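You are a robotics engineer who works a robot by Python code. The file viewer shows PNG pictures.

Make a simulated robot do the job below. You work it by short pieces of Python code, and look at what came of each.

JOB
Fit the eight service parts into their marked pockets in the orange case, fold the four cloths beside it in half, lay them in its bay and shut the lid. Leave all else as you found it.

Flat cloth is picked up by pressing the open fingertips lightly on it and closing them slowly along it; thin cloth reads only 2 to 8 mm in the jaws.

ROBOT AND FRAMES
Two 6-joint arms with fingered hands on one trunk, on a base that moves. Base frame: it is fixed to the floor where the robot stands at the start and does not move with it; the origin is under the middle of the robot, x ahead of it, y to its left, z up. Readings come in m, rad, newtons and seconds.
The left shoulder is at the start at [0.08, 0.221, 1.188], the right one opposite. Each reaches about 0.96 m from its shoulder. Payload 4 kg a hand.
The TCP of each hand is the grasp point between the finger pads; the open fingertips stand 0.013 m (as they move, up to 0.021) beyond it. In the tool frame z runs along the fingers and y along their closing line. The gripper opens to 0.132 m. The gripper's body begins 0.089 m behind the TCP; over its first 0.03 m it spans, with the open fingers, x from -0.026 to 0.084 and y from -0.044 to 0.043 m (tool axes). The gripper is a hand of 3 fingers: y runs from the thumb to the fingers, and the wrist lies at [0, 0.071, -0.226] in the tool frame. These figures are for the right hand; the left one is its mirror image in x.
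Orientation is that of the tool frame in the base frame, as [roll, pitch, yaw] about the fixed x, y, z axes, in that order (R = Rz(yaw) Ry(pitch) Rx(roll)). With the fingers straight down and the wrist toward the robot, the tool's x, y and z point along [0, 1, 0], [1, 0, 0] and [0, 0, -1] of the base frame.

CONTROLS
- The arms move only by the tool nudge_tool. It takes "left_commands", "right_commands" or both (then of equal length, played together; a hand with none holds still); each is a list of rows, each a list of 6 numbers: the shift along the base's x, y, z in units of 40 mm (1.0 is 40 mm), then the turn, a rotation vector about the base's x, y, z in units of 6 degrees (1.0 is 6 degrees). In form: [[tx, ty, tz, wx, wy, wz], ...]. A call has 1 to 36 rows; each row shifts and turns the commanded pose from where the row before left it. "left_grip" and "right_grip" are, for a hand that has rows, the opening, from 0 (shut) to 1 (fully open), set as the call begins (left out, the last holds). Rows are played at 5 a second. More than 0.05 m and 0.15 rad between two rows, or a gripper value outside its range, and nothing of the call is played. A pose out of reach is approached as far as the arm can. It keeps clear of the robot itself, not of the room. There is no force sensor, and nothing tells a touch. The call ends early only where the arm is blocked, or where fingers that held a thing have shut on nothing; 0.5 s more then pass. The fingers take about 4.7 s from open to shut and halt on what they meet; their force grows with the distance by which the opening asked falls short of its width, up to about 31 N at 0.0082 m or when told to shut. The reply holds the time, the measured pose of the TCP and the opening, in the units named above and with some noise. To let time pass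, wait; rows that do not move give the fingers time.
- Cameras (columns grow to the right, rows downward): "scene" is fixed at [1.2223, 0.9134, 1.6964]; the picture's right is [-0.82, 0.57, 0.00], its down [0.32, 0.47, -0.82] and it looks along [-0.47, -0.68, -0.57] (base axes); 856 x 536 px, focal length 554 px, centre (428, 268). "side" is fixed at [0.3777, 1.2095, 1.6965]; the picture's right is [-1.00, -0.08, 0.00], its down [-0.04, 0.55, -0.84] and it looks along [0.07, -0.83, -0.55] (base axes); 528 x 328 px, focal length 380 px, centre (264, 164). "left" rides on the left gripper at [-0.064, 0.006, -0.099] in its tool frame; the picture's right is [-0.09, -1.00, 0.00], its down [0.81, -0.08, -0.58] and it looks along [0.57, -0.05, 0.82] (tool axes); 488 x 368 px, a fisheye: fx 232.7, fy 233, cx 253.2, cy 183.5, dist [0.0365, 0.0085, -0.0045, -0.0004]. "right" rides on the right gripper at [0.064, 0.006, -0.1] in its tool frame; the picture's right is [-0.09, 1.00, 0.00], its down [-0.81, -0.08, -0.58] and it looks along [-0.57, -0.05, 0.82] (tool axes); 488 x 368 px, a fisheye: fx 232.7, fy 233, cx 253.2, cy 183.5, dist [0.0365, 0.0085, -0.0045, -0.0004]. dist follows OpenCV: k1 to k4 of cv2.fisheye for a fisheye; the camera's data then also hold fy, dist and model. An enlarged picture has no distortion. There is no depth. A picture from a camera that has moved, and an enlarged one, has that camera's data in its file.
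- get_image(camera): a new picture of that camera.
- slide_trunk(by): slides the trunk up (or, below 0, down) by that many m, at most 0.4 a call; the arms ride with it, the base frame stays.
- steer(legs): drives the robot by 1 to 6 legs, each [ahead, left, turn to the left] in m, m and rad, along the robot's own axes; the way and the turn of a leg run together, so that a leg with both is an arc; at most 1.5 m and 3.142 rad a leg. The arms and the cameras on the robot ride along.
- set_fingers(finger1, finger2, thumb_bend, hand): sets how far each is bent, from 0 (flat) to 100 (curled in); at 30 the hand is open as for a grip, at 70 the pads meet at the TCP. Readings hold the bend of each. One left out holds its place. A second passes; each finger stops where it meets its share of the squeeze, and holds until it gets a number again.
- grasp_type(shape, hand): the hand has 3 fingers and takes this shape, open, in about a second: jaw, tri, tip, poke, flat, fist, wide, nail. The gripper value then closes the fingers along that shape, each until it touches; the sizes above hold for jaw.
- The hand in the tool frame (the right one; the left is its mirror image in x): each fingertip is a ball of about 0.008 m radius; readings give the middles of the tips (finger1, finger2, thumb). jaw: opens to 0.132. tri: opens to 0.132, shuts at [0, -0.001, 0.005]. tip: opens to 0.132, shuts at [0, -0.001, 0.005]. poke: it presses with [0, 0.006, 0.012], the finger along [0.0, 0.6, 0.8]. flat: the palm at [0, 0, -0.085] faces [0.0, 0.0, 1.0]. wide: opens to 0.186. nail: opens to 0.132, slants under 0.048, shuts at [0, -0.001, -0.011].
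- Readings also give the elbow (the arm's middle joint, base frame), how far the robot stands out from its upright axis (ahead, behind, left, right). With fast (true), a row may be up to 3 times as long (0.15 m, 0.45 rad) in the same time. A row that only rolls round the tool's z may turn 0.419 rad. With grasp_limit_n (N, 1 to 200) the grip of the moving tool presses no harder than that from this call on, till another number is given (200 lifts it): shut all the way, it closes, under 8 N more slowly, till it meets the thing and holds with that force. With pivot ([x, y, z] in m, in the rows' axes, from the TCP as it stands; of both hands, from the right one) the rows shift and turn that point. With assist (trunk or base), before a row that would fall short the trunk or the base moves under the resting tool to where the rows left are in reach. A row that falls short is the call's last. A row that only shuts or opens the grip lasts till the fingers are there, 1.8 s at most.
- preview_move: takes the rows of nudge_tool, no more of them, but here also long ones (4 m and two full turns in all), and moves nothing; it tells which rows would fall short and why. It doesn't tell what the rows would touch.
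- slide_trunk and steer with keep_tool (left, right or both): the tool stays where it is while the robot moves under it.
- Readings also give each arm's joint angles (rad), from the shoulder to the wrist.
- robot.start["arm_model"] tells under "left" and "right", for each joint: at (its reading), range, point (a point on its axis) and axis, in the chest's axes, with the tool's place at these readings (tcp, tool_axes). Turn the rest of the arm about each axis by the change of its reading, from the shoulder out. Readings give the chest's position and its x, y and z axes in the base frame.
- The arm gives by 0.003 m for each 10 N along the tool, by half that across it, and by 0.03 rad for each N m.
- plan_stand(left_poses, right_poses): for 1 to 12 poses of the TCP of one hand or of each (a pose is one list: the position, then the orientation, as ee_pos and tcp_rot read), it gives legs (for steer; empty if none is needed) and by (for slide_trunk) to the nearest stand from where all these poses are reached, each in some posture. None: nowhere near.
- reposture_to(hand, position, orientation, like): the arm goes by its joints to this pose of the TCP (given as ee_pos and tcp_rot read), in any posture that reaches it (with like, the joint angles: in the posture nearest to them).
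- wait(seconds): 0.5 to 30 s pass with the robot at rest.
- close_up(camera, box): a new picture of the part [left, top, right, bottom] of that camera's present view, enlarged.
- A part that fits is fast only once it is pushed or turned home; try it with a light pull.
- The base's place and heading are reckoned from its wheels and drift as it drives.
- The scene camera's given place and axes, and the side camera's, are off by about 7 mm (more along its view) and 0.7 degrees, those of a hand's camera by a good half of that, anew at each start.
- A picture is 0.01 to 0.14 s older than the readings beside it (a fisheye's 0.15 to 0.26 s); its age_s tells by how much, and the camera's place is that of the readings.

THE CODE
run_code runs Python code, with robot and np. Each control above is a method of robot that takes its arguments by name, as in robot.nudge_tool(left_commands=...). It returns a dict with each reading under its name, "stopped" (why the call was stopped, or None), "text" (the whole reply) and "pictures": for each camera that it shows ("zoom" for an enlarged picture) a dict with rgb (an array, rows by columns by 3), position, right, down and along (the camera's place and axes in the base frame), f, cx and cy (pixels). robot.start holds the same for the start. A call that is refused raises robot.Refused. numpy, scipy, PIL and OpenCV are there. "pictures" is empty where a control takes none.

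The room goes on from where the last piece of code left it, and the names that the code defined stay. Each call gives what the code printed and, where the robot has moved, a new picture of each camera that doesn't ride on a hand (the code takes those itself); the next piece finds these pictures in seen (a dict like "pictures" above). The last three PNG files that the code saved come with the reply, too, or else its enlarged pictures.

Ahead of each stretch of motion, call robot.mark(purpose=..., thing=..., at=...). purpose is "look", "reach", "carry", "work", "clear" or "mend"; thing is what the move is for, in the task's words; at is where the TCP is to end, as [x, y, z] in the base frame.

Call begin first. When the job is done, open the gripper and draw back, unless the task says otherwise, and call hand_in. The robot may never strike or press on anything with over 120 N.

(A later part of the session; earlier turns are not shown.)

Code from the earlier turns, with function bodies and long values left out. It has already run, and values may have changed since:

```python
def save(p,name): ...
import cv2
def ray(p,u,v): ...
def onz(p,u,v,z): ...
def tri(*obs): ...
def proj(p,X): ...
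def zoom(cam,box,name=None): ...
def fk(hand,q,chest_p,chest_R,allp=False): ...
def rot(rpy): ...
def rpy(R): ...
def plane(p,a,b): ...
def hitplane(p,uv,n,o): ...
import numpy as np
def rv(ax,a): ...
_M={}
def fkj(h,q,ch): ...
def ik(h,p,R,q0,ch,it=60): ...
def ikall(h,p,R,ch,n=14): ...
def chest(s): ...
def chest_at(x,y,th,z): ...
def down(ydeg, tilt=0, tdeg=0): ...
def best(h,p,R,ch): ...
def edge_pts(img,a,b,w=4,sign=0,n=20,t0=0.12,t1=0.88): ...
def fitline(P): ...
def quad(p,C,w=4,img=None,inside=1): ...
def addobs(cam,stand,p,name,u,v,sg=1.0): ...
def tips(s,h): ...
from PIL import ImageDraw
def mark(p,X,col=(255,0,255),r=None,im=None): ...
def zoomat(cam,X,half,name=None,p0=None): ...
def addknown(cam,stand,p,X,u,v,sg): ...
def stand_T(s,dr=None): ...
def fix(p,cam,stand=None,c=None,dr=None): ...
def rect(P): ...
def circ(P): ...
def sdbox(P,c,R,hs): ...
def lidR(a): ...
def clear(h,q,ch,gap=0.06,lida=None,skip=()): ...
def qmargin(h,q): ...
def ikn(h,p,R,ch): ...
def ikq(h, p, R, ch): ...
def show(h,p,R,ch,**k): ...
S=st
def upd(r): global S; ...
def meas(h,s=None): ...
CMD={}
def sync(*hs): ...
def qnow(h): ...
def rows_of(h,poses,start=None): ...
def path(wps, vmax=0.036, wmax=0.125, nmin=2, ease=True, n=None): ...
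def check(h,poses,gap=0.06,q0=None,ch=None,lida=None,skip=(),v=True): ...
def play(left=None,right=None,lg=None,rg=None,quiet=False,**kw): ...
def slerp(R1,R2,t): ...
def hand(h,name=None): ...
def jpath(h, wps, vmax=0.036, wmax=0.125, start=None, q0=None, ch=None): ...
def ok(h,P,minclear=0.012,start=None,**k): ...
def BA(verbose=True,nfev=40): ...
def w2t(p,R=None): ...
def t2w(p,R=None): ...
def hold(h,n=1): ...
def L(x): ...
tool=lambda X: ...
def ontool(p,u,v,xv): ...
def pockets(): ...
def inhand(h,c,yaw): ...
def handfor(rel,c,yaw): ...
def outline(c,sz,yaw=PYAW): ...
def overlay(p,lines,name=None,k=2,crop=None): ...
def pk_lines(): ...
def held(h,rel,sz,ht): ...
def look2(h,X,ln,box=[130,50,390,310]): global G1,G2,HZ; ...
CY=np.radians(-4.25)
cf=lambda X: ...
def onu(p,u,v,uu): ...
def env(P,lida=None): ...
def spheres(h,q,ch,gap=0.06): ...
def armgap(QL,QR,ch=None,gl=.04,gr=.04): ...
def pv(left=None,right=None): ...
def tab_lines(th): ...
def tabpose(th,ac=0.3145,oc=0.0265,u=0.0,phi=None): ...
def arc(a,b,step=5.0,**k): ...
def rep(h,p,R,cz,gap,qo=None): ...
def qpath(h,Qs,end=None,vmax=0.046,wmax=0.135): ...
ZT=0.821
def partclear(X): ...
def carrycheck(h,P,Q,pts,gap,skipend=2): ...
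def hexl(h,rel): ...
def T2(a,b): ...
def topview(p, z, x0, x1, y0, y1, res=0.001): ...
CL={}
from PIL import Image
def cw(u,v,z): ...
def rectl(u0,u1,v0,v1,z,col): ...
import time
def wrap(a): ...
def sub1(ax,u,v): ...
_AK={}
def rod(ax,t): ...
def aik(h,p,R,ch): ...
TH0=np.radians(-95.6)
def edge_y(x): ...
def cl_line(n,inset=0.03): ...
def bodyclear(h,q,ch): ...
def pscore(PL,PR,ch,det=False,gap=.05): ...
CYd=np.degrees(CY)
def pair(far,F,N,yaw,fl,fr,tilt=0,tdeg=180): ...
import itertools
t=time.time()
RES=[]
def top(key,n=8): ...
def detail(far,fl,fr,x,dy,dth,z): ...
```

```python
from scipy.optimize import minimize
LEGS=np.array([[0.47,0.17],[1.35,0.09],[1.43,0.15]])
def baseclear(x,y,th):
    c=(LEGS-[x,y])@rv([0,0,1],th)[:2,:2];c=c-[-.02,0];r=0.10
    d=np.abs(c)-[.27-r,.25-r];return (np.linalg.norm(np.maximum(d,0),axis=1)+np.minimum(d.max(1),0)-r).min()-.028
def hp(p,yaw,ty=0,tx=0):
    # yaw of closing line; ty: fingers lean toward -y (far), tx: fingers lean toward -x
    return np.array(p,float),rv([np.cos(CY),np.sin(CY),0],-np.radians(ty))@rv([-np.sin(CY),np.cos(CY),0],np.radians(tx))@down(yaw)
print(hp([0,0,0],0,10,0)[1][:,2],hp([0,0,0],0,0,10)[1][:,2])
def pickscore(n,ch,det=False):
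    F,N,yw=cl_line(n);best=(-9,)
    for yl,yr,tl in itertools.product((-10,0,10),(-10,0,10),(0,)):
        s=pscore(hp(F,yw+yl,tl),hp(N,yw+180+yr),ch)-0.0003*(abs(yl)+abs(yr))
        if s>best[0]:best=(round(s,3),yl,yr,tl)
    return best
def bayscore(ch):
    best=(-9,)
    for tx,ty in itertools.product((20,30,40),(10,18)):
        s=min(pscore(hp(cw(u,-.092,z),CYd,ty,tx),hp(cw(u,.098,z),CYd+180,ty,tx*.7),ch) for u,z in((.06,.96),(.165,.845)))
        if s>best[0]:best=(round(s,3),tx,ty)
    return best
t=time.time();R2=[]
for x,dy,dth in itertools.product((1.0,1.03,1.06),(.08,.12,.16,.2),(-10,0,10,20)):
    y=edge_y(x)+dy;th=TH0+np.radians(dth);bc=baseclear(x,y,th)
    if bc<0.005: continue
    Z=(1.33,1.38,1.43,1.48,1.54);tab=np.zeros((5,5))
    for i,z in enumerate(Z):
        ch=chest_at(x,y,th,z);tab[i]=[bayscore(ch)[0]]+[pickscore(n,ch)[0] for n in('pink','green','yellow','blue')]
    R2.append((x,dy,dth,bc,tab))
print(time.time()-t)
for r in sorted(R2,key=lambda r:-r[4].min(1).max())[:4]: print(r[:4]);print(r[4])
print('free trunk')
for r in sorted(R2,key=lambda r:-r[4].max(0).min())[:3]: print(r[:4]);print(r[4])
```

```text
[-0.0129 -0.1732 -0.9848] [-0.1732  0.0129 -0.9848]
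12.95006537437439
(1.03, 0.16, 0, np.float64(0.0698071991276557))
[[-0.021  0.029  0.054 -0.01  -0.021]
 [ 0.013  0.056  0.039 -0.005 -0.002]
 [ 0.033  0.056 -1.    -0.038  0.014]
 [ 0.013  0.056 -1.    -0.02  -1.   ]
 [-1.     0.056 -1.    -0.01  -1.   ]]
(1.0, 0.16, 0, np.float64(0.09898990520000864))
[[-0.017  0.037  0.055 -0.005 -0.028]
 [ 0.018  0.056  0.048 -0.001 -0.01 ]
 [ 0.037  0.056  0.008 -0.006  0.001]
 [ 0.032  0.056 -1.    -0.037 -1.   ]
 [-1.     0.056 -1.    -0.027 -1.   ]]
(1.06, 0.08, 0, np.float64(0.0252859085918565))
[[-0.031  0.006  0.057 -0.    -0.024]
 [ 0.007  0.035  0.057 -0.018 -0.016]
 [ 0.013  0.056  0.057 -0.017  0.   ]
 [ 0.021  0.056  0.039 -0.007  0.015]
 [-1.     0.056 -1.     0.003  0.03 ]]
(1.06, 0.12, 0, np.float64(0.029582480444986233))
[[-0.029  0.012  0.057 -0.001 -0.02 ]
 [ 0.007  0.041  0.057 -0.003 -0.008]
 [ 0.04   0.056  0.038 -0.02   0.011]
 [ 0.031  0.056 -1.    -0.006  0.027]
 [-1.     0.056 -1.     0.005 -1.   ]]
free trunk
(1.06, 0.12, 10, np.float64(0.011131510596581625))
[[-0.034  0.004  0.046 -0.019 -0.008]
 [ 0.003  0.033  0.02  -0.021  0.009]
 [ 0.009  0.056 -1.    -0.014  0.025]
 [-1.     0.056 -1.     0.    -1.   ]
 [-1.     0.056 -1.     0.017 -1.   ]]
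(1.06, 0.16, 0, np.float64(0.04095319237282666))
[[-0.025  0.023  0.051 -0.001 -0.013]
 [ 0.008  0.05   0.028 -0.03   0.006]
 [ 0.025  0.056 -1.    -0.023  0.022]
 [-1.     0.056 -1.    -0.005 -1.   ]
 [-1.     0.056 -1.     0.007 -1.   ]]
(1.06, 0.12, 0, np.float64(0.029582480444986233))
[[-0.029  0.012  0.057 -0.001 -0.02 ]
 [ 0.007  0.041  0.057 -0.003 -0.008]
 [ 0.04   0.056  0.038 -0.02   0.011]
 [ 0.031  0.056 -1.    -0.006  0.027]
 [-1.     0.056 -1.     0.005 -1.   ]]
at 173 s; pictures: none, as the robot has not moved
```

```python
def cl_line2(n,inset=0.03):
    c=np.array(CL[n]['cor']);f=(c[0]+c[3])/2;m=(c[1]+c[2])/2;e=(m-f)/np.linalg.norm(m-f)
    return np.r_[f+e*inset,ZT+.014],np.r_[m-e*inset,ZT+.014],np.degrees(np.arctan2(e[1],e[0]))%360-90
def tp(p,yaw,ty=0): return np.array(p,float),down(yaw)@rv([0,1,0],np.radians(ty))
def pickscore2(n,ch,line,det=False,Y=(-10,0,10),T=(0,)):
    F,N,yw=line(n);best=(-9,)
    for yl,yr,tl,tr in itertools.product(Y,Y,T,T):
        s=pscore(tp(F,yw+yl,tl),tp(N,yw+180+yr,tr),ch)-0.0003*(abs(yl)+abs(yr))-0.0005*(abs(tl)+abs(tr))
        if s>best[0]:best=(round(s,3),yl,yr,tl,tr)
    if det:
        _,yl,yr,tl,tr=best;print(n,best,end=' ');pscore(tp(F,yw+yl,tl),tp(N,yw+180+yr,tr),ch,True)
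    return best
print(cl_line2('yellow'))
for x,dy,dth,z in[(1.05,.12,0,1.45),(1.03,.12,0,1.45),(1.05,.14,0,1.43),(1.0,.14,0,1.42),(1.03,.12,5,1.45),(1.0,.12,5,1.43)]:
    y=edge_y(x)+dy;th=TH0+np.radians(dth);ch=chest_at(x,y,th,z);print('==',x,dy,dth,z,'base',round(baseclear(x,y,th),3),'bay',bayscore(ch))
    for n,l in(('green',cl_line),('blue',cl_line),('yellow',cl_line2),('blue',cl_line2)): pickscore2(n,ch,l,True,T=(-7,0,7))
```

```text
(array([ 1.3331, -0.0126,  0.835 ]), array([1.1479, 0.0021, 0.835 ]), np.float64(85.44931680644007))
== 1.05 0.12 0 1.45 base 0.04 bay (np.float64(0.036), 30, 18)
green (np.float64(0.043), 10, 0, -7, 7) [0.053 0.129 0.092 0.147 0.092 0.11  0.057] (0.057, 'palm', 'cam', 0) [-0.37  0.6   0.    0.78  0.64 -0.98  1.82] [-0.27 -0.05  0.    1.68  0.66 -1.36  1.74]
blue (np.float64(0.015), 0, 0, 7, 0) [0.018 0.081 0.082 0.177 0.093 0.121 0.026] (0.026, 'fore', 'wrist', 0) [ 0.11  0.78  0.    0.43  0.67 -1.49  1.31] [-0.79  0.43  0.    1.06  0.54 -1.    2.23]
yellow (np.float64(-0.0), 0, 0, 0, 0) [ 0.088 -0.     0.069 -0.069  0.093  0.107  0.05 ] (0.05, 'palm', 'cam', 0) [ 0.67 -0.64  0.    2.13  0.49 -0.96  2.32] [-0.93  0.14  0.    1.47  0.6  -2.01  1.06]
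blue (np.float64(-0.014), 10, 0, 0, 0) == 1.03 0.12 0 1.45 base 0.06 bay (np.float64(0.038), 40, 18)
green (0.047, 10, 0, -7, 7) [0.058 0.136 0.092 0.147 0.092 0.112 0.057] (0.057, 'palm', 'cam', 0) [-0.34  0.56  0.    0.83  0.65 -1.02  1.81] [-0.33 -0.03  0.    1.66  0.64 -1.33  1.79]
blue (np.float64(0.009), 0, 0, 7, 0) [0.012 0.072 0.082 0.179 0.093 0.121 0.025] (0.025, 'fore', 'wrist', 0) [ 0.15  0.81  0.    0.37  0.66 -1.49  1.27] [-0.82  0.48  0.    0.97  0.54 -0.96  2.23]
yellow (np.float64(-0.007), 0, 0, 0, -7) [ 0.091 -0.004  0.069 -0.076  0.092  0.112  0.039] (0.039, 'palm', 'cam', 0) [ 0.77 -0.61  0.    2.11  0.54 -1.03  2.22] [-0.99  0.25  0.    1.32  0.57 -2.03  1.15]
blue (np.float64(-0.021), 10, 0, -7, 0) == 1.05 0.14 0 1.43 base 0.044 bay (np.float64(0.033), 40, 18)
green (np.float64(0.039), 10, 0, -7, 7) [0.049 0.12  0.092 0.15  0.092 0.121 0.057] (0.057, 'palm', 'cam', 0) [-0.36  0.65  0.    0.74  0.64 -1.01  1.82] [-0.26  0.01  0.    1.68  0.65 -1.41  1.77]
blue (0.013, 10, -10, 7, -7) [0.027 0.075 0.092 0.176 0.092 0.125 0.026] (0.026, 'fore', 'wrist', 0) [ 0.12  0.77  0.    0.52  0.71 -1.44  1.48] [-0.75  0.5   0.    1.    0.55 -1.02  2.4 ]
yellow (np.float64(-0.006), 0, 0, 0, 7) [ 0.08  -0.003  0.069 -0.051  0.092  0.11   0.064] (0.064, 'palm', 'cam', 0) [ 0.6  -0.6   0.    2.17  0.43 -1.    2.43] [-0.86  0.11  0.    1.55  0.65 -2.02  0.98]
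blue (np.float64(-0.007), 10, 0, 7, 0) == 1.0 0.14 0 1.42 base 0.093 bay (np.float64(0.042), 40, 18)
green (0.049, 0, -10, -7, 7) [0.059 0.144 0.092 0.153 0.092 0.121 0.059] (0.059, 'palm', 'cam', 0) [-0.26  0.61  0.    0.84  0.69 -1.22  1.62] [-0.41  0.03  0.    1.69  0.54 -1.25  2.06]
blue (-0.001, 10, 0, 7, -7) [0.024 0.045 0.092 0.181 0.092 0.127 0.009] (0.009, 'fore', 'wrist', 0) [ 0.2   0.8   0.    0.49  0.69 -1.5   1.42] [-0.8   0.69  0.    0.7   0.64 -1.    2.21]
yellow (np.float64(-0.003), 0, 0, 0, 0) [ 0.083 -0.003  0.069 -0.052  0.093  0.113  0.05 ] (0.05, 'palm', 'cam', 0) [ 0.82 -0.51  0.    2.15  0.52 -1.17  2.25] [-0.96  0.28  0.    1.36  0.62 -2.02  1.12]
blue (-1.0, 0, 0, 0, 0) == 1.03 0.12 5 1.45 base 0.049 bay (np.float64(0.022), 20, 18)
green (np.float64(0.034), 10, 0, -7, 0) [0.041 0.114 0.092 0.147 0.093 0.118 0.043] (0.043, 'palm', 'cam', 0) [-0.42  0.66  0.    0.66  0.68 -0.96  1.75] [-0.21 -0.01  0.    1.65  0.67 -1.44  1.84]
blue (0.018, 0, 0, 0, 0) [0.03  0.083 0.093 0.171 0.093 0.123 0.018] (0.018, 'fore', 'wrist', 0) [ 0.05  0.72  0.    0.55  0.69 -1.46  1.25] [-0.75  0.42  0.    1.08  0.52 -0.99  2.28]
yellow (np.float64(-0.007), 0, 0, 0, -7) [ 0.094 -0.004  0.069 -0.043  0.092  0.114  0.039] (0.039, 'palm', 'cam', 0) [ 0.57 -0.58  0.    2.1   0.48 -0.99  2.34] [-0.93  0.2   0.    1.39  0.58 -2.03  1.19]
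blue (np.float64(-0.0), 0, -10, 0, 7) [0.045 0.006 0.062 0.135 0.092 0.151 0.066] (0.066, 'palm', 'cam', 0) [ 0.17  0.15  0.    1.46  0.23 -0.95  2.78] [-0.48  0.84  0.    0.31  0.54 -1.63  0.63]
== 1.0 0.12 5 1.43 base 0.078 bay (np.float64(0.029), 40, 18)
green (0.047, 10, 0, -7, 7) [0.06  0.135 0.092 0.147 0.092 0.107 0.057] (0.057, 'palm', 'cam', 0) [-0.37  0.59  0.    0.85  0.65 -1.08  1.79] [-0.31 -0.06  0.    1.75  0.61 -1.33  1.88]
blue (0.007, 10, 0, 7, 0) [0.016 0.078 0.092 0.179 0.093 0.123 0.013] (0.013, 'fore', 'wrist', 0) [ 0.1   0.83  0.    0.41  0.7  -1.45  1.39] [-0.79  0.48  0.    1.03  0.49 -0.99  2.33]
yellow (np.float64(-0.009), 0, 0, 0, -7) [ 0.087 -0.006  0.069 -0.05   0.092  0.113  0.039] (0.039, 'palm', 'cam', 0) [ 0.7  -0.53  0.    2.13  0.52 -1.12  2.26] [-0.97  0.27  0.    1.35  0.6  -2.03  1.24]
blue (np.float64(-0.009), 10, 0, -7, 0)
at 173 s; pictures: none, as the robot has not moved
```

```python
def pickS(n,ch,far,fl,fr,line=cl_line,det=False):
    F,N,yw=line(n);pl,pr=(F,N) if far=='left' else (N,F);v=np.zeros(4)
    f=lambda v:pscore(tp(pl,yw+180*fl+v[0],v[2]),tp(pr,yw+180*fr+v[1],v[3]),ch)-0.0003*abs(v[:2]).sum()-0.0005*abs(v[2:]).sum()
    b=f(v)
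    if b<-0.5:
        for a in((0,0,7,-7),(0,0,-7,7),(0,0,7,7),(0,0,-7,-7)):
            s=f(np.array(a,float))
            if s>b:b,v=s,np.array(a,float)
        if b<-.5: return -1
    if b<0.045 and b>-0.07:
        for i in (0,1,2,3,0,1):
            for d in(-1,1):
                w=v.copy();w[i]+=d*7
                if abs(w[i])>(14 if i<2 else 7):continue
                s=f(w)
                if s>b:b,v=s,w;break
    if det: print(n,round(b,3),v,end=' ');pscore(tp(pl,yw+180*fl+v[0],v[2]),tp(pr,yw+180*fr+v[1],v[3]),ch,True)
    return b
def bayS(ch,far,fl,fr,det=False):
    best=(-9,)
    for mode,tx,ty in[('O',0,15),('O',15,15),('O',30,15),('D',0,15),('D',-15,15),('D',15,15)]:
        s=9
        for u,z in (((.06,.96),(.165,.845)) if mode=='O' else ((.16,.96),(.055,.845))):
            F,N=cw(u,-.092,z),cw(u,.098,z);pl,pr=(F,N) if far=='left' else (N,F)
            s=min(s,pscore(hp(pl,CYd+180*fl,ty,tx),hp(pr,CYd+180*fr,ty,tx),ch))
            if s<0:break
        if s>best[0]:best=(round(s,3),mode,tx,ty)
    if det:print('bay',best)
    return best[0]
t=time.time();R3=[]
for far,fl,fr in(('right',0,1),('left',0,1),('right',0,0),('left',0,0),('right',1,1),('left',1,1)):
    for x,dy,dth,z in itertools.product((.78,.84,.90,.96,1.02),(.08,.15,.22),(-15,0,15,30,45),(1.30,1.38,1.46)):
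        y=edge_y(x)+dy;th=TH0+np.radians(dth);bc=baseclear(x,y,th)
        if bc<0.015: continue
        ch=chest_at(x,y,th,z);b=bayS(ch,far,fl,fr)
        if b<0.005: continue
        R3.append((far,fl,fr,x,dy,dth,z,b,*[pickS(n,ch,far,fl,fr) for n in('pink','green','yellow','blue')]))
print(time.time()-t,len(R3))
RES=R3
for nm,k in(('all',lambda r:min(r[7:])),('yellow',lambda r:min(r[7],r[10])),('blue',lambda r:min(r[7],r[11])),('pgb',lambda r:min(*r[7:10],r[11])),('pgy',lambda r:min(r[7:11]))): print(nm);top(k,5)
```

```text
17.009644031524658 189
all
('left', 0, 1, 0.9, 0.08, 15, 1.46) [ 0.027  0.047  0.044 -0.007 -0.006]
('left', 0, 1, 1.02, 0.15, 0, 1.38) [ 0.012  0.055  0.053 -0.011 -0.006]
('left', 0, 1, 1.02, 0.08, 0, 1.46) [ 0.029  0.056  0.057 -0.013 -0.004]
('left', 0, 1, 0.96, 0.08, -15, 1.38) [ 0.027  0.056  0.037 -0.017 -0.006]
('left', 0, 1, 0.96, 0.15, 0, 1.38) [ 0.027  0.049  0.052 -0.004 -0.02 ]
yellow
('right', 0, 1, 0.78, 0.22, 45, 1.46) [ 0.011  0.049 -1.     0.029 -1.   ]
('right', 0, 1, 0.78, 0.15, 45, 1.46) [ 0.014  0.074  0.035  0.01  -1.   ]
('right', 0, 1, 0.84, 0.22, 30, 1.46) [ 0.008  0.056  0.018  0.021 -1.   ]
('right', 0, 1, 0.84, 0.15, 30, 1.46) [ 0.008  0.056  0.037  0.006 -1.   ]
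('right', 0, 1, 0.9, 0.22, 15, 1.46) [ 0.006  0.056 -1.     0.021 -1.   ]
blue
('left', 0, 1, 1.02, 0.15, 0, 1.46) [ 0.03   0.056  0.025 -0.031  0.009]
('left', 0, 1, 0.84, 0.08, -15, 1.38) [ 0.027 -0.024 -0.004 -0.078 -0.001]
('right', 0, 1, 0.84, 0.15, -15, 1.46) [ 0.028 -0.121 -1.    -0.051 -0.002]
('right', 0, 1, 0.78, 0.15, 15, 1.38) [ 0.017  0.036  0.037 -0.082 -0.002]
('right', 0, 1, 0.9, 0.08, -15, 1.46) [ 0.012  0.041 -1.    -0.053 -0.003]
pgb
('left', 0, 1, 1.02, 0.15, 0, 1.46) [ 0.03   0.056  0.025 -0.031  0.009]
('right', 0, 1, 0.78, 0.15, 15, 1.38) [ 0.017  0.036  0.037 -0.082 -0.002]
('right', 0, 1, 0.84, 0.08, 0, 1.46) [ 0.027  0.048  0.03  -0.051 -0.004]
('left', 0, 1, 1.02, 0.08, 0, 1.46) [ 0.029  0.056  0.057 -0.013 -0.004]
('left', 0, 1, 0.9, 0.08, 15, 1.46) [ 0.027  0.047  0.044 -0.007 -0.006]
pgy
('right', 0, 1, 0.78, 0.15, 45, 1.46) [ 0.014  0.074  0.035  0.01  -1.   ]
('right', 0, 1, 0.84, 0.22, 30, 1.46) [ 0.008  0.056  0.018  0.021 -1.   ]
('right', 0, 1, 0.84, 0.15, 30, 1.46) [ 0.008  0.056  0.037  0.006 -1.   ]
('left', 0, 1, 0.96, 0.15, 15, 1.38) [ 0.013  0.047  0.027 -0.001 -1.   ]
('left', 0, 1, 0.96, 0.15, 0, 1.38) [ 0.027  0.049  0.052 -0.004 -0.02 ]
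at 173 s; pictures: none, as the robot has not moved
```

```python
def bayD(ch,det=False,txs=(0,-10),tys=(10,15,20)):
    best=(-9,)
    for tx,tyl,tyr in itertools.product(txs,tys,(0,10,15)):
        s=min(pscore(hp(cw(u,-.092,z),CYd,tyl,tx),hp(cw(u,.098,z),CYd+180,tyr,tx),ch) for u,z in((.17,.92),(.075,.85)))-.0004*tx-.0003*(tyl+tyr-20)
        if s>best[0]:best=(round(s,3),tx,tyl,tyr)
    if det:
        _,tx,tyl,tyr=best;print('bay',best,end=' ');pscore(hp(cw(.075,-.092,.85),CYd,tyl,tx),hp(cw(.075,.098,.85),CYd+180,tyr,tx),ch,True)
    return best[0]
def pick0(n,ch,det=False):
    F,N,yw=cl_line(n);return pscore(tp(F,yw),tp(N,yw+180),ch,det)
t=time.time();RA=[];RB=[]
for x,dy,dth,z in itertools.product((.86,.90,.94,.98,1.02),(.1,.14,.18,.22),(-25,-15,-5),(1.37,1.41,1.45)):
    y=edge_y(x)+dy;th=TH0+np.radians(dth);ch=chest_at(x,y,th,z);a=[pick0(n,ch) for n in('pink','green')]
    if min(a)>0.03 and baseclear(x,y,th)>.04: RA.append((x,dy,dth,z,bayD(ch),*a))
for r in sorted(RA,key=lambda r:-min(r[4:]))[:8]:print(r[:4],np.round(r[4:],3))
for x,dy,dth,z in itertools.product((1.02,1.06,1.1,1.14,1.18,1.22,1.26),(.1,.14,.2,.26,.32,.38,.42),(-25,-15,-5,5),(1.37,1.41,1.45,1.5)):
    y=edge_y(x)+dy;th=TH0+np.radians(dth);ch=chest_at(x,y,th,z);bc=baseclear(x,y,th)
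    if bc>.025: RB.append((x,dy,dth,z,bc,pick0('yellow',ch),pick0('blue',ch)))
print('yellow')
for z in(1.37,1.41,1.45,1.5):
    for r in sorted([r for r in RB if r[3]==z],key=lambda r:-r[5])[:3]:print(r[:4],np.round(r[4:],3))
print('blue')
for r in sorted(RB,key=lambda r:-r[6])[:5]:print(r[:4],np.round(r[4:],3))
print(time.time()-t)
```

```text
(0.9, 0.1, -5, 1.45) [0.035 0.044 0.04 ]
(0.9, 0.14, -5, 1.45) [0.035 0.036 0.049]
(0.94, 0.1, -15, 1.45) [0.035 0.056 0.042]
(0.94, 0.1, -5, 1.37) [0.035 0.049 0.037]
(0.94, 0.1, -5, 1.41) [0.035 0.056 0.043]
(0.94, 0.1, -5, 1.45) [0.035 0.056 0.052]
(0.94, 0.14, -15, 1.41) [0.035 0.046 0.035]
(0.94, 0.14, -15, 1.45) [0.035 0.052 0.045]
yellow
(1.26, 0.42, 5, 1.37) [ 0.134  0.053 -1.   ]
(1.26, 0.38, 5, 1.37) [ 0.094  0.049 -1.   ]
(1.26, 0.32, 5, 1.37) [ 0.034  0.048 -1.   ]
(1.26, 0.32, 5, 1.41) [ 0.034  0.054 -1.   ]
(1.26, 0.38, 5, 1.41) [ 0.094  0.054 -1.   ]
(1.26, 0.42, -5, 1.41) [ 0.115  0.052 -1.   ]
(1.22, 0.38, 5, 1.45) [ 0.105  0.054 -1.   ]
(1.26, 0.32, 5, 1.45) [ 0.034  0.054 -1.   ]
(1.26, 0.38, -5, 1.45) [ 0.076  0.054 -1.   ]
(1.22, 0.32, -5, 1.5) [ 0.039  0.054 -1.   ]
(1.22, 0.32, 5, 1.5) [ 0.048  0.054 -1.   ]
(1.22, 0.38, -5, 1.5) [ 0.092  0.054 -1.   ]
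blue
(1.06, 0.1, -5, 1.5) [ 0.038 -0.014  0.02 ]
(1.06, 0.14, 5, 1.41) [ 0.025 -0.022  0.018]
(1.1, 0.2, -5, 1.37) [ 0.031 -0.021  0.017]
(1.1, 0.14, -15, 1.5) [0.029 0.001 0.015]
(1.1, 0.2, -15, 1.41) [ 0.05  -0.024  0.013]
7.156303644180298
at 173 s; pictures: none, as the robot has not moved
```

```python
p=fix(robot.get_image(camera='scene')['pictures']['scene'],'scene')
print('shelf leg',onz(p,775,500,0),'table leg',onz(p,493,518,0))
p2=fix(robot.get_image(camera='side')['pictures']['side'],'side')
print('legs side',onz(p2,68,326,0),onz(p2,88,316,0))
hl=hand('left','a.png')
def twist_to(a,b):
    th=wrap(b[2]-a[2]);d=rv([0,0,1],-a[2])[:2,:2]@(np.array(b[:2])-a[:2])
    if abs(th)<1e-6: return [d[0],d[1],0.]
    V=np.array([[np.sin(th),np.cos(th)-1],[1-np.cos(th),np.sin(th)]])/th;v=np.linalg.solve(V,d);return [float(v[0]),float(v[1]),float(th)]
def twist_path(a,tw,n=30):
    o=[]
    for s in np.linspace(0,1,n):
        th=tw[2]*s;V=np.eye(2) if abs(th)<1e-6 else np.array([[np.sin(th),np.cos(th)-1],[1-np.cos(th),np.sin(th)]])/th
        o.append(np.r_[np.array(a[:2])+rv([0,0,1],a[2])[:2,:2]@V@np.array(tw[:2])*s,a[2]+th])
    return np.array(o)
def st(x,dy,dth): return np.array([x,edge_y(x)+dy,TH0+np.radians(dth)])
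SB=st(1.20,.37,0);SA=st(.94,.125,-7);SC=st(1.06,.11,0)
b0=np.array(S['robot x, y, heading']);W1=np.array([.15,.42,np.radians(-12)])
for a,b in((b0,W1),(W1,SB),(SB,SA),(SA,SC)):
    tw=twist_to(a,b);T=twist_path(a,tw);print(np.round(tw,3),'min leg clear %.3f'%min(baseclear(*t) for t in T),'max y %.2f'%T[:,1].max())
for nm,s_,n in(('B',SB,'yellow'),('A',SA,'pink'),('A',SA,'green'),('C',SC,'blue')):
    print(nm,n,end=' ');pick0(n,chest_at(*s_,1.453),True)
bayD(chest_at(*SA,1.453),True)
```

```text
shelf leg [-0.3479  0.6513 -0.    ] table leg [0.4757 0.1727 0.    ]
legs side [1.4242 0.163  0.    ] [1.3517 0.1016 0.    ]
[ 0.022  0.425 -0.209] min leg clear 0.085 max y 0.42
[ 0.592  0.991 -1.459] min leg clear 0.072 max y 0.67
[ 0.26  -0.222 -0.122] min leg clear 0.078 max y 0.52
[0.006 0.123 0.122] min leg clear 0.028 max y 0.30
B yellow [0.077 0.126 0.093 0.15  0.093 0.12  0.045] (0.045, 'fore', 'flange', 0) [-0.11  0.45  0.    1.02  0.7  -1.42  1.59] [-0.62  0.1   0.    1.51  0.59 -1.23  2.09]
A pink [0.116 0.09  0.093 0.074 0.093 0.108 0.056] (0.056, 'palm', 'cam', 0) [-0.19 -0.27  0.    1.89  0.67 -1.43  1.82] [-1.18 -0.35  0.    1.95  0.37 -1.    2.55]
A green [0.064 0.109 0.093 0.157 0.093 0.123 0.054] (0.054, 'fore', 'flange', 0) [-0.02  0.53  0.    0.89  0.71 -1.36  1.59] [-0.61  0.23  0.    1.34  0.64 -1.27  1.95]
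C blue [0.059 0.087 0.093 0.163 0.093 0.121 0.014] (0.014, 'fore', 'wrist', 0) [ 0.1   0.56  0.    0.84  0.69 -1.53  1.35] [-0.79  0.38  0.    1.12  0.53 -1.02  2.24]
bay (0.035, -10, 20, 15) [0.068 0.065 0.039 0.131 0.062 0.069 0.036] (0.036, 'flange', 'cam', 0) [-0.65  0.52  0.    0.93  0.19 -0.86  2.19] [ 0.18 -0.2   0.    1.81  0.9  -1.68  1.19]
at 173 s; pictures: a.png
```

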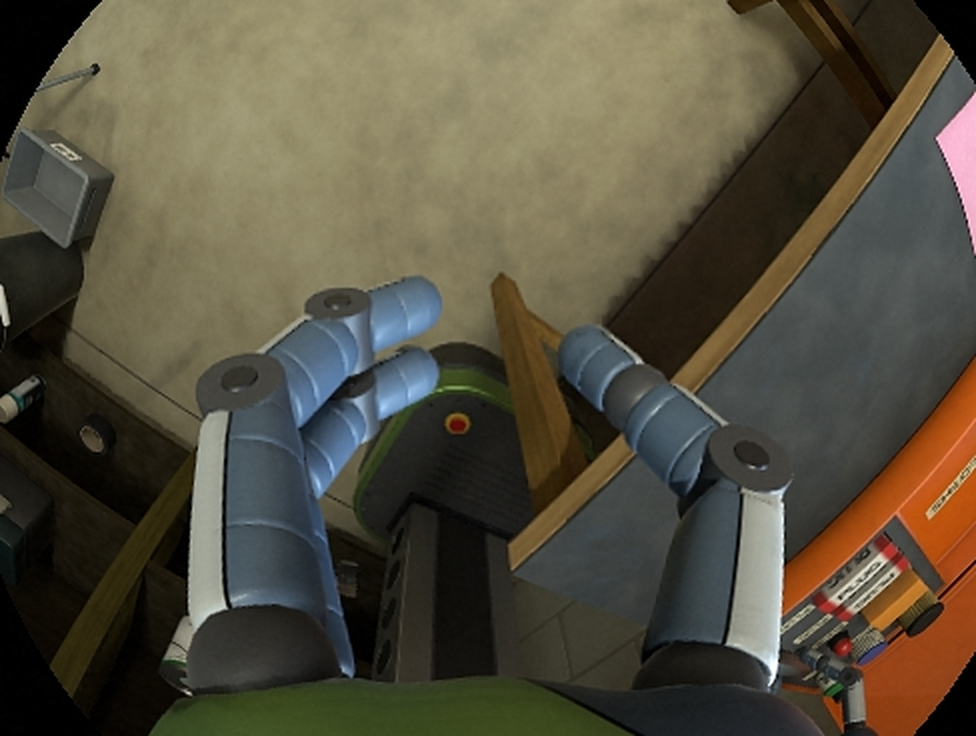

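```python
def foot(t): 
    c=np.array([[.25,.17],[.17,.25],[-.21,.25],[-.29,.17],[-.29,-.17],[-.21,-.25],[.17,-.25],[.25,-.17],[.25,.17]])@rv([0,0,1],t[2])[:2,:2].T+t[:2];return np.c_[c,np.zeros(9)]
T=np.vstack([twist_path(b0,twist_to(b0,W1),3),twist_path(W1,twist_to(W1,SB),6)])
pf=fix(hl,'left');im=Image.fromarray(hl['rgb']).resize((976,736),Image.LANCZOS);d=ImageDraw.Draw(im)
for t in T:
    X=foot(t);X=np.vstack([np.linspace(a,b,5) for a,b in zip(X,X[1:])]);d.line([tuple(u*2) for u in proj(pf,X)],fill=(0,255,0))
im.save('a.png')
for uv in((110,195),(95,70),(80,280)): print(onz(pf,uv[0]/2,uv[1]/2,0))
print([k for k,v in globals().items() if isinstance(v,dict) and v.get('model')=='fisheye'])
# preview in the chest's frame
chN=chest(S)
def remap(P,chP): return (chN[0]+chN[1]@chP[1].T@(P[0]-chP[0]),chN[1]@chP[1].T@P[1])
def fk(h,q,ch): return fkj(h,q,ch)[:2]
chB=chest_at(*SB,1.453);F,N,yw=cl_line('yellow')
up=lambda P,z:(P[0]+[0,0,z],P[1])
PLb,PRb=tp(F,yw),tp(N,yw+180)
qR0=qnow('right');qR1=aik('right',*up(PRb,.08),chB);qL0=qnow('left');qL1=aik('left',*up(PLb,.08),chB);print(qR0,qR1,qL0,qL1)
seqL=[fk('left',qL0+(qL1-qL0)*s,chN) for s in np.linspace(0,1,9)[1:]];seqR=[fk('right',qR0+(qR1-qR0)*s,chN) for s in np.linspace(0,1,9)[1:]]
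def add(pl,pr,chP): seqL.append(remap(pl,chP));seqR.append(remap(pr,chP))
add(PLb,PRb,chB)
chA=chest_at(*SA,1.453);chC=chest_at(*SC,1.453)
add(hp(cw(.075,-.092,.85),CYd,20,-10),hp(cw(.075,.098,.85),CYd+180,15,-10),chA)
for n,c in(('green',chA),('pink',chA),('blue',chC)):
    F,N,yw=cl_line(n);add(tp(F,yw),tp(N,yw+180),c)
print(robot.preview_move(left_commands=rows_of('left',seqL),right_commands=rows_of('right',seqR))['text'])
```

```text
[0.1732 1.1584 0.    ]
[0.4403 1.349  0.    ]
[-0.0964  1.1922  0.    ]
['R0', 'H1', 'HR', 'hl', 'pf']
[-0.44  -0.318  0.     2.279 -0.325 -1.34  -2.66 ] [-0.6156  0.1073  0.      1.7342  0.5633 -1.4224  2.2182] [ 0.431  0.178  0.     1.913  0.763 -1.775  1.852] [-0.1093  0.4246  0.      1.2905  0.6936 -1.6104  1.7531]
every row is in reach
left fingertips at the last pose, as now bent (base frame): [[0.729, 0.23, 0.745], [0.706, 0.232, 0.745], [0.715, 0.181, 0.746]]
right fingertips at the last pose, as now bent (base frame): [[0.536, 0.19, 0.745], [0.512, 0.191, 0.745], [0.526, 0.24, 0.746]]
at 173 s; pictures: scene, side, a.png
```

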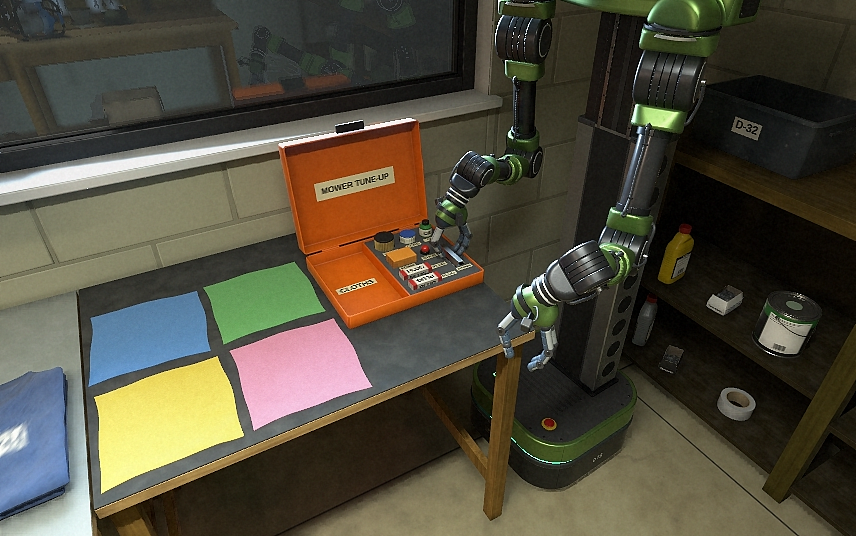

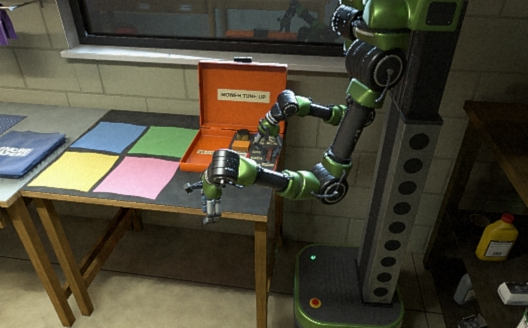

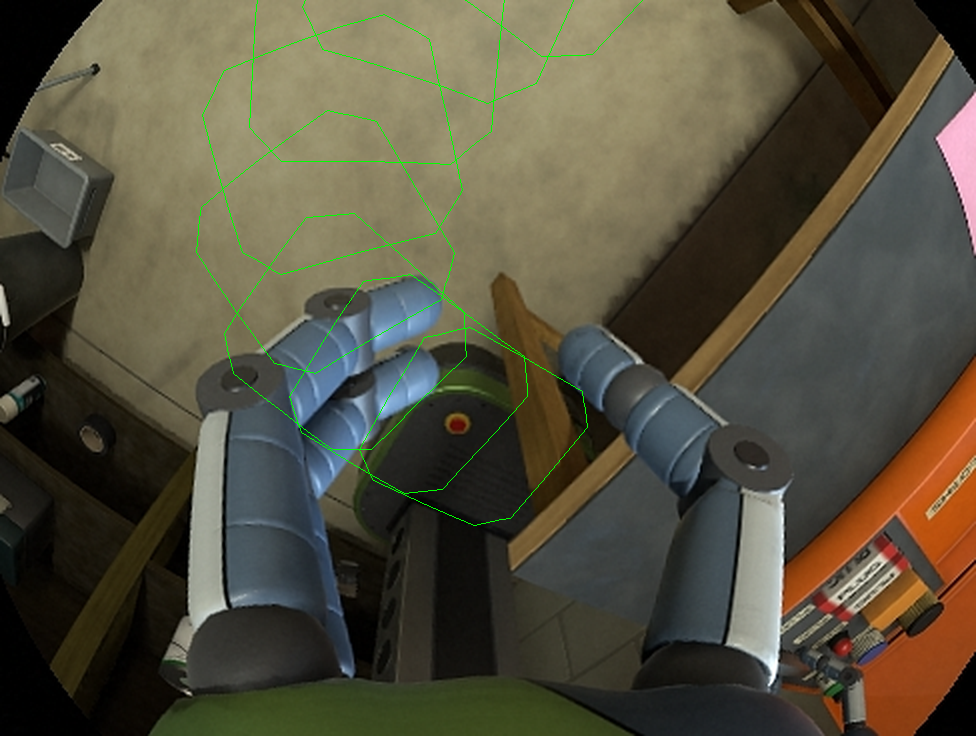

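```python
sL=seqL+[(seqL[-1][0]+[-.13,0,0],seqL[-1][1])];sR=seqR+[seqR[-1]]
print(robot.preview_move(left_commands=rows_of('left',sL),right_commands=rows_of('right',sR))['text'][:400])
robot.mark(purpose='clear',thing='spanner',at=L(CMD['right'][0]+[0,0,.085]))
r=upd(robot.slide_trunk(by=0.085));sync();print(r['text'])
ims=[]
for nm,cam,stn in(('R0','right',0),('H1','right',0),('HR','right',0)):
    p_=globals()[nm];im=Image.fromarray(p_['rgb']).copy();d=ImageDraw.Draw(im)
    for t in T:
        X=foot(t);X=np.vstack([np.linspace(a,b,5) for a,b in zip(X,X[1:])]);d.line([tuple(u) for u in proj(p_,X)],fill=(0,255,0))
    ims.append(np.array(im));print(nm,p_['position'],p_['along'])
Image.fromarray(np.hstack(ims)).save('a.png')
z=zoomat('scene',[cw(-.08,0,.86)],70,'b.png')
```

```text
every row is in reach
left fingertips at the last pose, as now bent (base frame): [[0.599, 0.23, 0.745], [0.576, 0.232, 0.745], [0.585, 0.181, 0.746]]
right fingertips at the last pose, as now bent (base frame): [[0.536, 0.19, 0.745], [0.512, 0.191, 0.745], [0.526, 0.24, 0.746]]
t: 174.2
left_ee_pos: [0.6202, 0.34, 1.0093]
left_tcp_rot: [-3.083, 0.179, -2.646]
left_finger_gap: 0.0338
left_shape: jaw
left_bend: [60.0, 60.0, 60.0]
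left_fingertips: [[-0.0119, 0.0238, 0.0052], [0.012, 0.0249, 0.0056], [-0.0001, -0.0247, 0.0041]]
left_joint angles: [0.431, 0.176, 0.0, 1.913, 0.761, -1.772, 1.85]
left_elbow: [0.257, 0.263, 1.091]
right_ee_pos: [0.4598, -0.1201, 0.9538]
right_tcp_rot: [3.14, 0.002, -1.641]
right_finger_gap: 0.0347
right_shape: jaw
right_bend: [60.0, 60.0, 59.0]
right_fingertips: [[0.0122, 0.0236, 0.0054], [-0.0124, 0.0242, 0.0054], [0.0, -0.0248, 0.0036]]
right_joint angles: [-0.438, -0.318, 0.0, 2.276, -0.325, -1.337, -2.66]
right_elbow: [0.088, -0.256, 1.086]
trunk travel left (down, up): [-0.706, 0.134]
robot x, y, heading: [0.0839, 0.0004, 0.0]
stands out: [0.59, 0.29, 0.46, 0.33]
chest position: [0.0842, 0.0002, 1.4538]
chest axes: [[1.0, -0.0021, -0.0012], [0.0021, 1.0, -0.0004], [0.0012, 0.0004, 1.0]]
R0 [ 0.215  -0.2035  1.4137] [-0.0563 -0.5746 -0.8166]
H1 [0.8544 0.1388 0.9857] [-0.5785 -0.007  -0.8156]
HR [ 0.4248 -0.3572  1.0144] [ 0.7314 -0.4982 -0.4656]
at 174 s; pictures: scene, side, a.png, b.png
```

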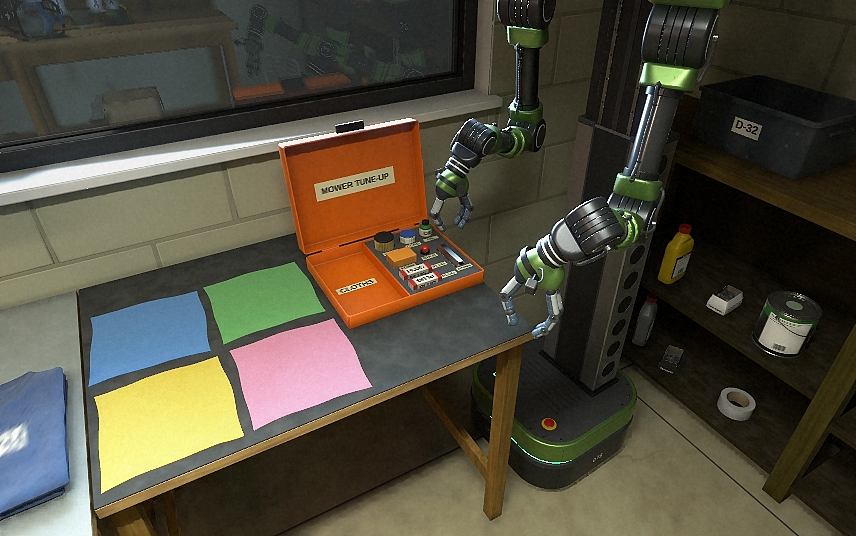

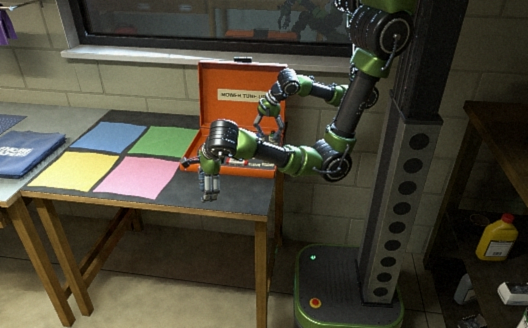

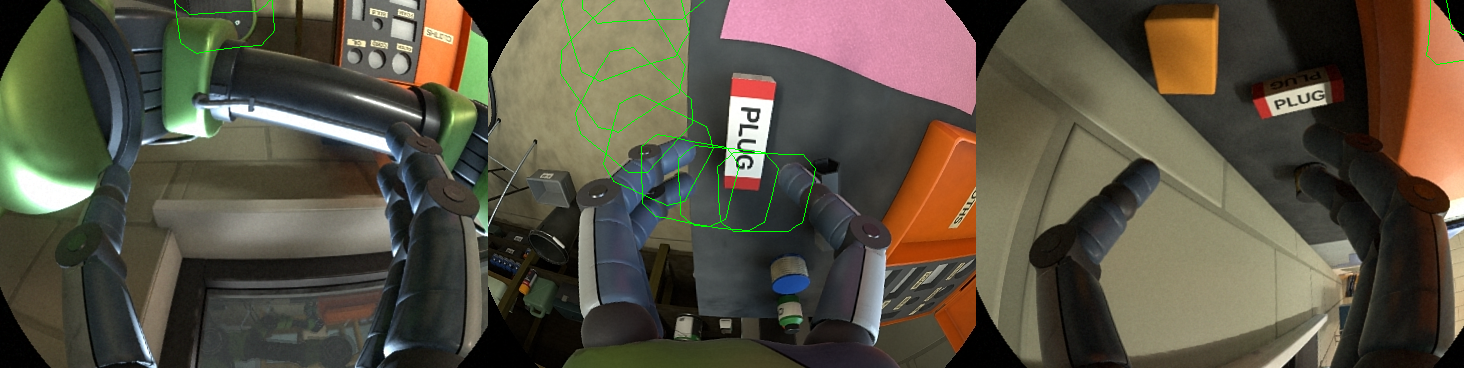

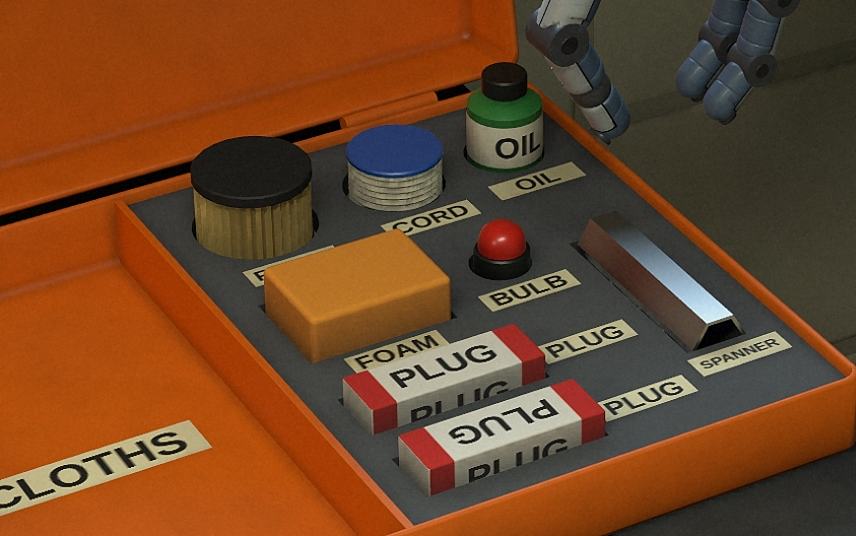

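```python
HUE={'pink':(160,179,60),'yellow':(20,35,110),'green':(45,75,70),'blue':(95,115,90)}
def cmask(rgb,n):
    hsv=cv2.cvtColor(cv2.GaussianBlur(rgb,(3,3),0),cv2.COLOR_RGB2HSV);a,b,s=HUE[n]
    m=((hsv[...,0]>=a)&(hsv[...,0]<=b)&(hsv[...,1]>s)&(hsv[...,2]>70)).astype('uint8');m=cv2.morphologyEx(m,cv2.MORPH_OPEN,np.ones((3,3),'uint8'))
    return m
def biggest(m):
    cs,_=cv2.findContours(m,cv2.RETR_EXTERNAL,cv2.CHAIN_APPROX_NONE);return max(cs,key=cv2.contourArea)[:,0].astype(float)+.5
CZ={};tv=[]
for n in CL:
    z=fix(zoomat('scene',[np.r_[CL[n]['cen'],ZT]],105),'scene');CZ[n]=z
    c=biggest(cmask(z['rgb'],n));P=np.array([onz(z,u,v,ZT+.001) for u,v in c[::2]])[:,:2]
    M=cv2.moments(P.astype('float32'));cen=np.array([M['m10'],M['m01']])/M['m00']
    cor=np.array([P[np.argmax((P-cen)@((k-cen)/np.linalg.norm(k-cen)))] for k in np.array(CL[n]['cor'])])
    # best square direction from the fourth harmonic of the outline
    dP=P-cen;s=np.linalg.norm(np.roll(P,-1,0)-P,axis=1);a4=np.angle((s*np.linalg.norm(dP,axis=1)**4*np.exp(4j*np.arctan2(dP[:,1],dP[:,0]))).sum()*-1)/4
    CL[n].update(P2=P,cen2=cen,cor2=cor,yaw2=np.degrees(a4));print(n,np.round(cen,4),'area',round(M['m00'],4),'yaw',round(np.degrees(a4),2),np.round(cor,4).tolist(),np.round(np.linalg.norm(cor-np.roll(cor,-1,0),axis=1),4))
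    t_,xs,ys=topview(z,ZT+.001,cen[0]-.16,cen[0]+.16,cen[1]-.16,cen[1]+.16,.0008);tv.append(t_[:400,:400])
Image.fromarray(np.vstack([np.hstack([tv[list(CL).index('blue')],tv[list(CL).index('green')]]),np.hstack([tv[list(CL).index('yellow')],tv[list(CL).index('pink')]])])).save('a.png')
zz=zoomat('scene',[np.r_[CL['pink']['cor2'][2],ZT]],30,'b.png')
```

```text
pink [0.9648 0.0122] area 0.0624 yaw -7.43 [[1.075, -0.1237], [0.8284, -0.0949], [0.8626, 0.1561], [1.1069, 0.126]] [0.2483 0.2533 0.2461 0.2517]
yellow [ 1.2355 -0.0114] area 0.0617 yaw -5.96 [[1.3524, -0.1423], [1.1048, -0.121], [1.1283, 0.1289], [1.3709, 0.0761]] [0.2485 0.251  0.2482 0.2192]
green [ 0.942  -0.2716] area 0.0624 yaw -5.45 [[1.0572, -0.4038], [0.8096, -0.3827], [0.8323, -0.1321], [1.081, -0.1521]] [0.2485 0.2516 0.2495 0.2528]
blue [ 1.2142 -0.293 ] area 0.0622 yaw -8.53 [[1.3215, -0.4317], [1.0767, -0.3973], [1.112, -0.1481], [1.359, -0.1818]] [0.2472 0.2517 0.2493 0.2528]
at 174 s; pictures: a.png, b.png
```

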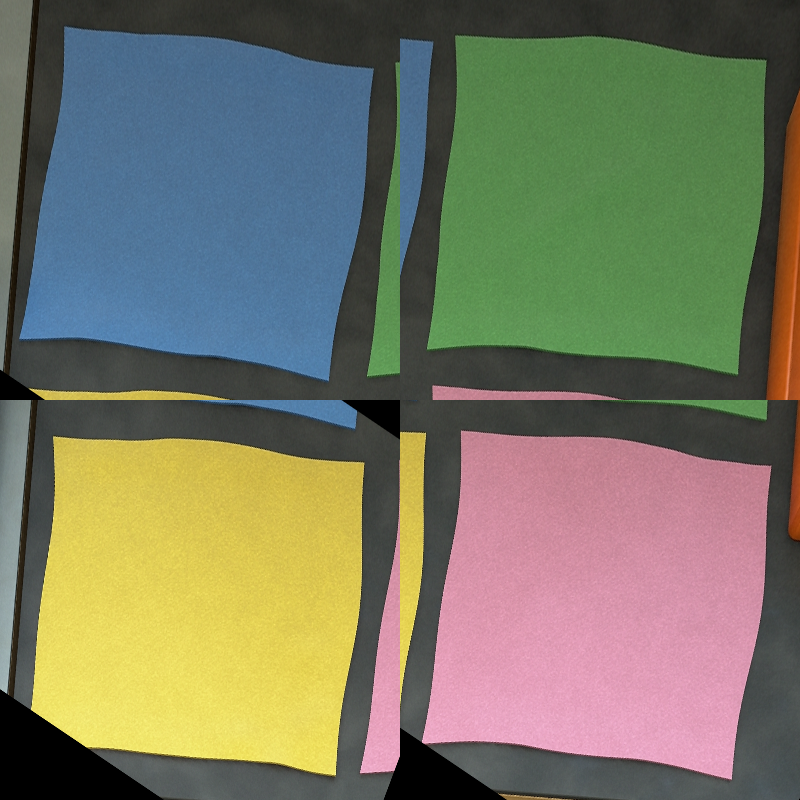

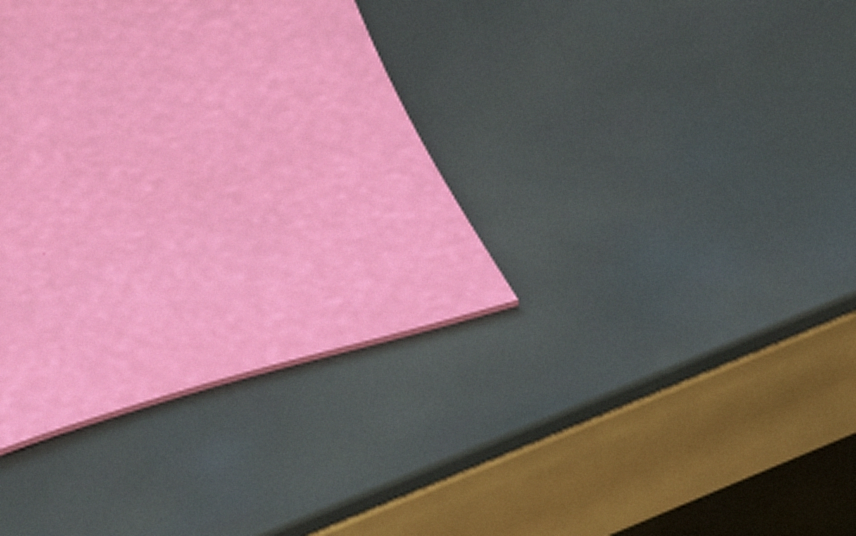

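```python
n='yellow';z=fix(zoom('scene',[50,340,310,503]),'scene');CZ[n]=z
c=biggest(cmask(z['rgb'],n));P=np.array([onz(z,u,v,ZT+.001) for u,v in c[::2]])[:,:2]
M=cv2.moments(P.astype('float32'));cen=np.array([M['m10'],M['m01']])/M['m00']
cor=np.array([P[np.argmax((P-cen)@((k-cen)/np.linalg.norm(k-cen)))] for k in np.array(CL[n]['cor'])])
CL[n].update(P2=P,cen2=cen,cor2=cor);print(cen,M['m00'],cor)
for n in CL: CL[n]['cor']=CL[n]['cor2'];CL[n]['cen']=CL[n]['cen2']
b0=np.array(S['robot x, y, heading']);l1=twist_to(b0,W1);l2=twist_to(W1,SB)
# sweep check of both arms
worst={}
for t in np.vstack([twist_path(b0,l1,12),twist_path(W1,l2,25)]):
    ch=chest_at(*t,1.4538)
    for h in('left','right'):
        for k,(d,nm) in clear(h,qnow(h),ch,.035,None,('low',)).items():
            if d<worst.get(k,(9,))[0]:worst[k]=(round(d,3),h,nm)
print(worst);assert min(v[0] for v in worst.values())>.04
F,N,yw=cl_line('yellow')
robot.mark(purpose='reach',thing='yellow cloth',at=L(fk('right',qnow('right'),chest_at(*SB,1.4538))[0]))
r=upd(robot.steer(legs=[l1,l2]));sync();print(r['text']);print(SB)
```

```text
[ 1.2371 -0.0099] 0.062517173708563 [[ 1.3523 -0.1426]
 [ 1.1045 -0.1202]
 [ 1.1285  0.129 ]
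 [ 1.375   0.1101]]
{'table': (np.float64(0.121), 'right', 'tip'), 'table2': (np.float64(0.164), 'left', 'tip'), 'case': (np.float64(0.081), 'right', 'tip'), 'lid': (np.float64(0.135), 'right', 'cam'), 'wall': (np.float64(0.15), 'right', 'elbow'), 'sill': (np.float64(0.11), 'right', 'elbow'), 'window': (np.float64(0.24), 'right', 'elbow'), 'wallR': (np.float64(0.15), 'right', 'elbow')}
t: 182.5
left_ee_pos: [1.4752, -0.0777, 1.0105]
left_tcp_rot: [-3.083, 0.179, 1.934]
left_finger_gap: 0.0338
left_shape: jaw
left_bend: [60.0, 60.0, 60.0]
left_fingertips: [[-0.0119, 0.0238, 0.0052], [0.012, 0.0249, 0.0056], [-0.0001, -0.0247, 0.0041]]
left_joint angles: [0.431, 0.176, 0.0, 1.915, 0.763, -1.775, 1.852]
left_elbow: [1.448, 0.292, 1.091]
right_ee_pos: [1.0406, 0.1424, 0.9542]
right_tcp_rot: [3.14, 0.002, 2.937]
right_finger_gap: 0.0347
right_shape: jaw
right_bend: [60.0, 60.0, 59.0]
right_fingertips: [[0.0122, 0.0236, 0.0054], [-0.0124, 0.0242, 0.0054], [0.0, -0.0248, 0.0036]]
right_joint angles: [-0.442, -0.319, 0.0, 2.279, -0.326, -1.339, -2.658]
right_elbow: [0.955, 0.528, 1.086]
trunk travel left (down, up): [-0.706, 0.134]
robot x, y, heading: [1.2103, 0.501, -1.701]
stands out: [0.59, 0.29, 0.46, 0.33]
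chest position: [1.2089, 0.4986, 1.4536]
chest axes: [[-0.1347, -0.9909, -0.0009], [0.9909, -0.1347, 0.0003], [-0.0004, -0.0009, 1.0]]
cut short: leg 2
[ 1.2     0.5179 -1.6685]
at 182 s; pictures: scene, side, 327_zoom.png
```

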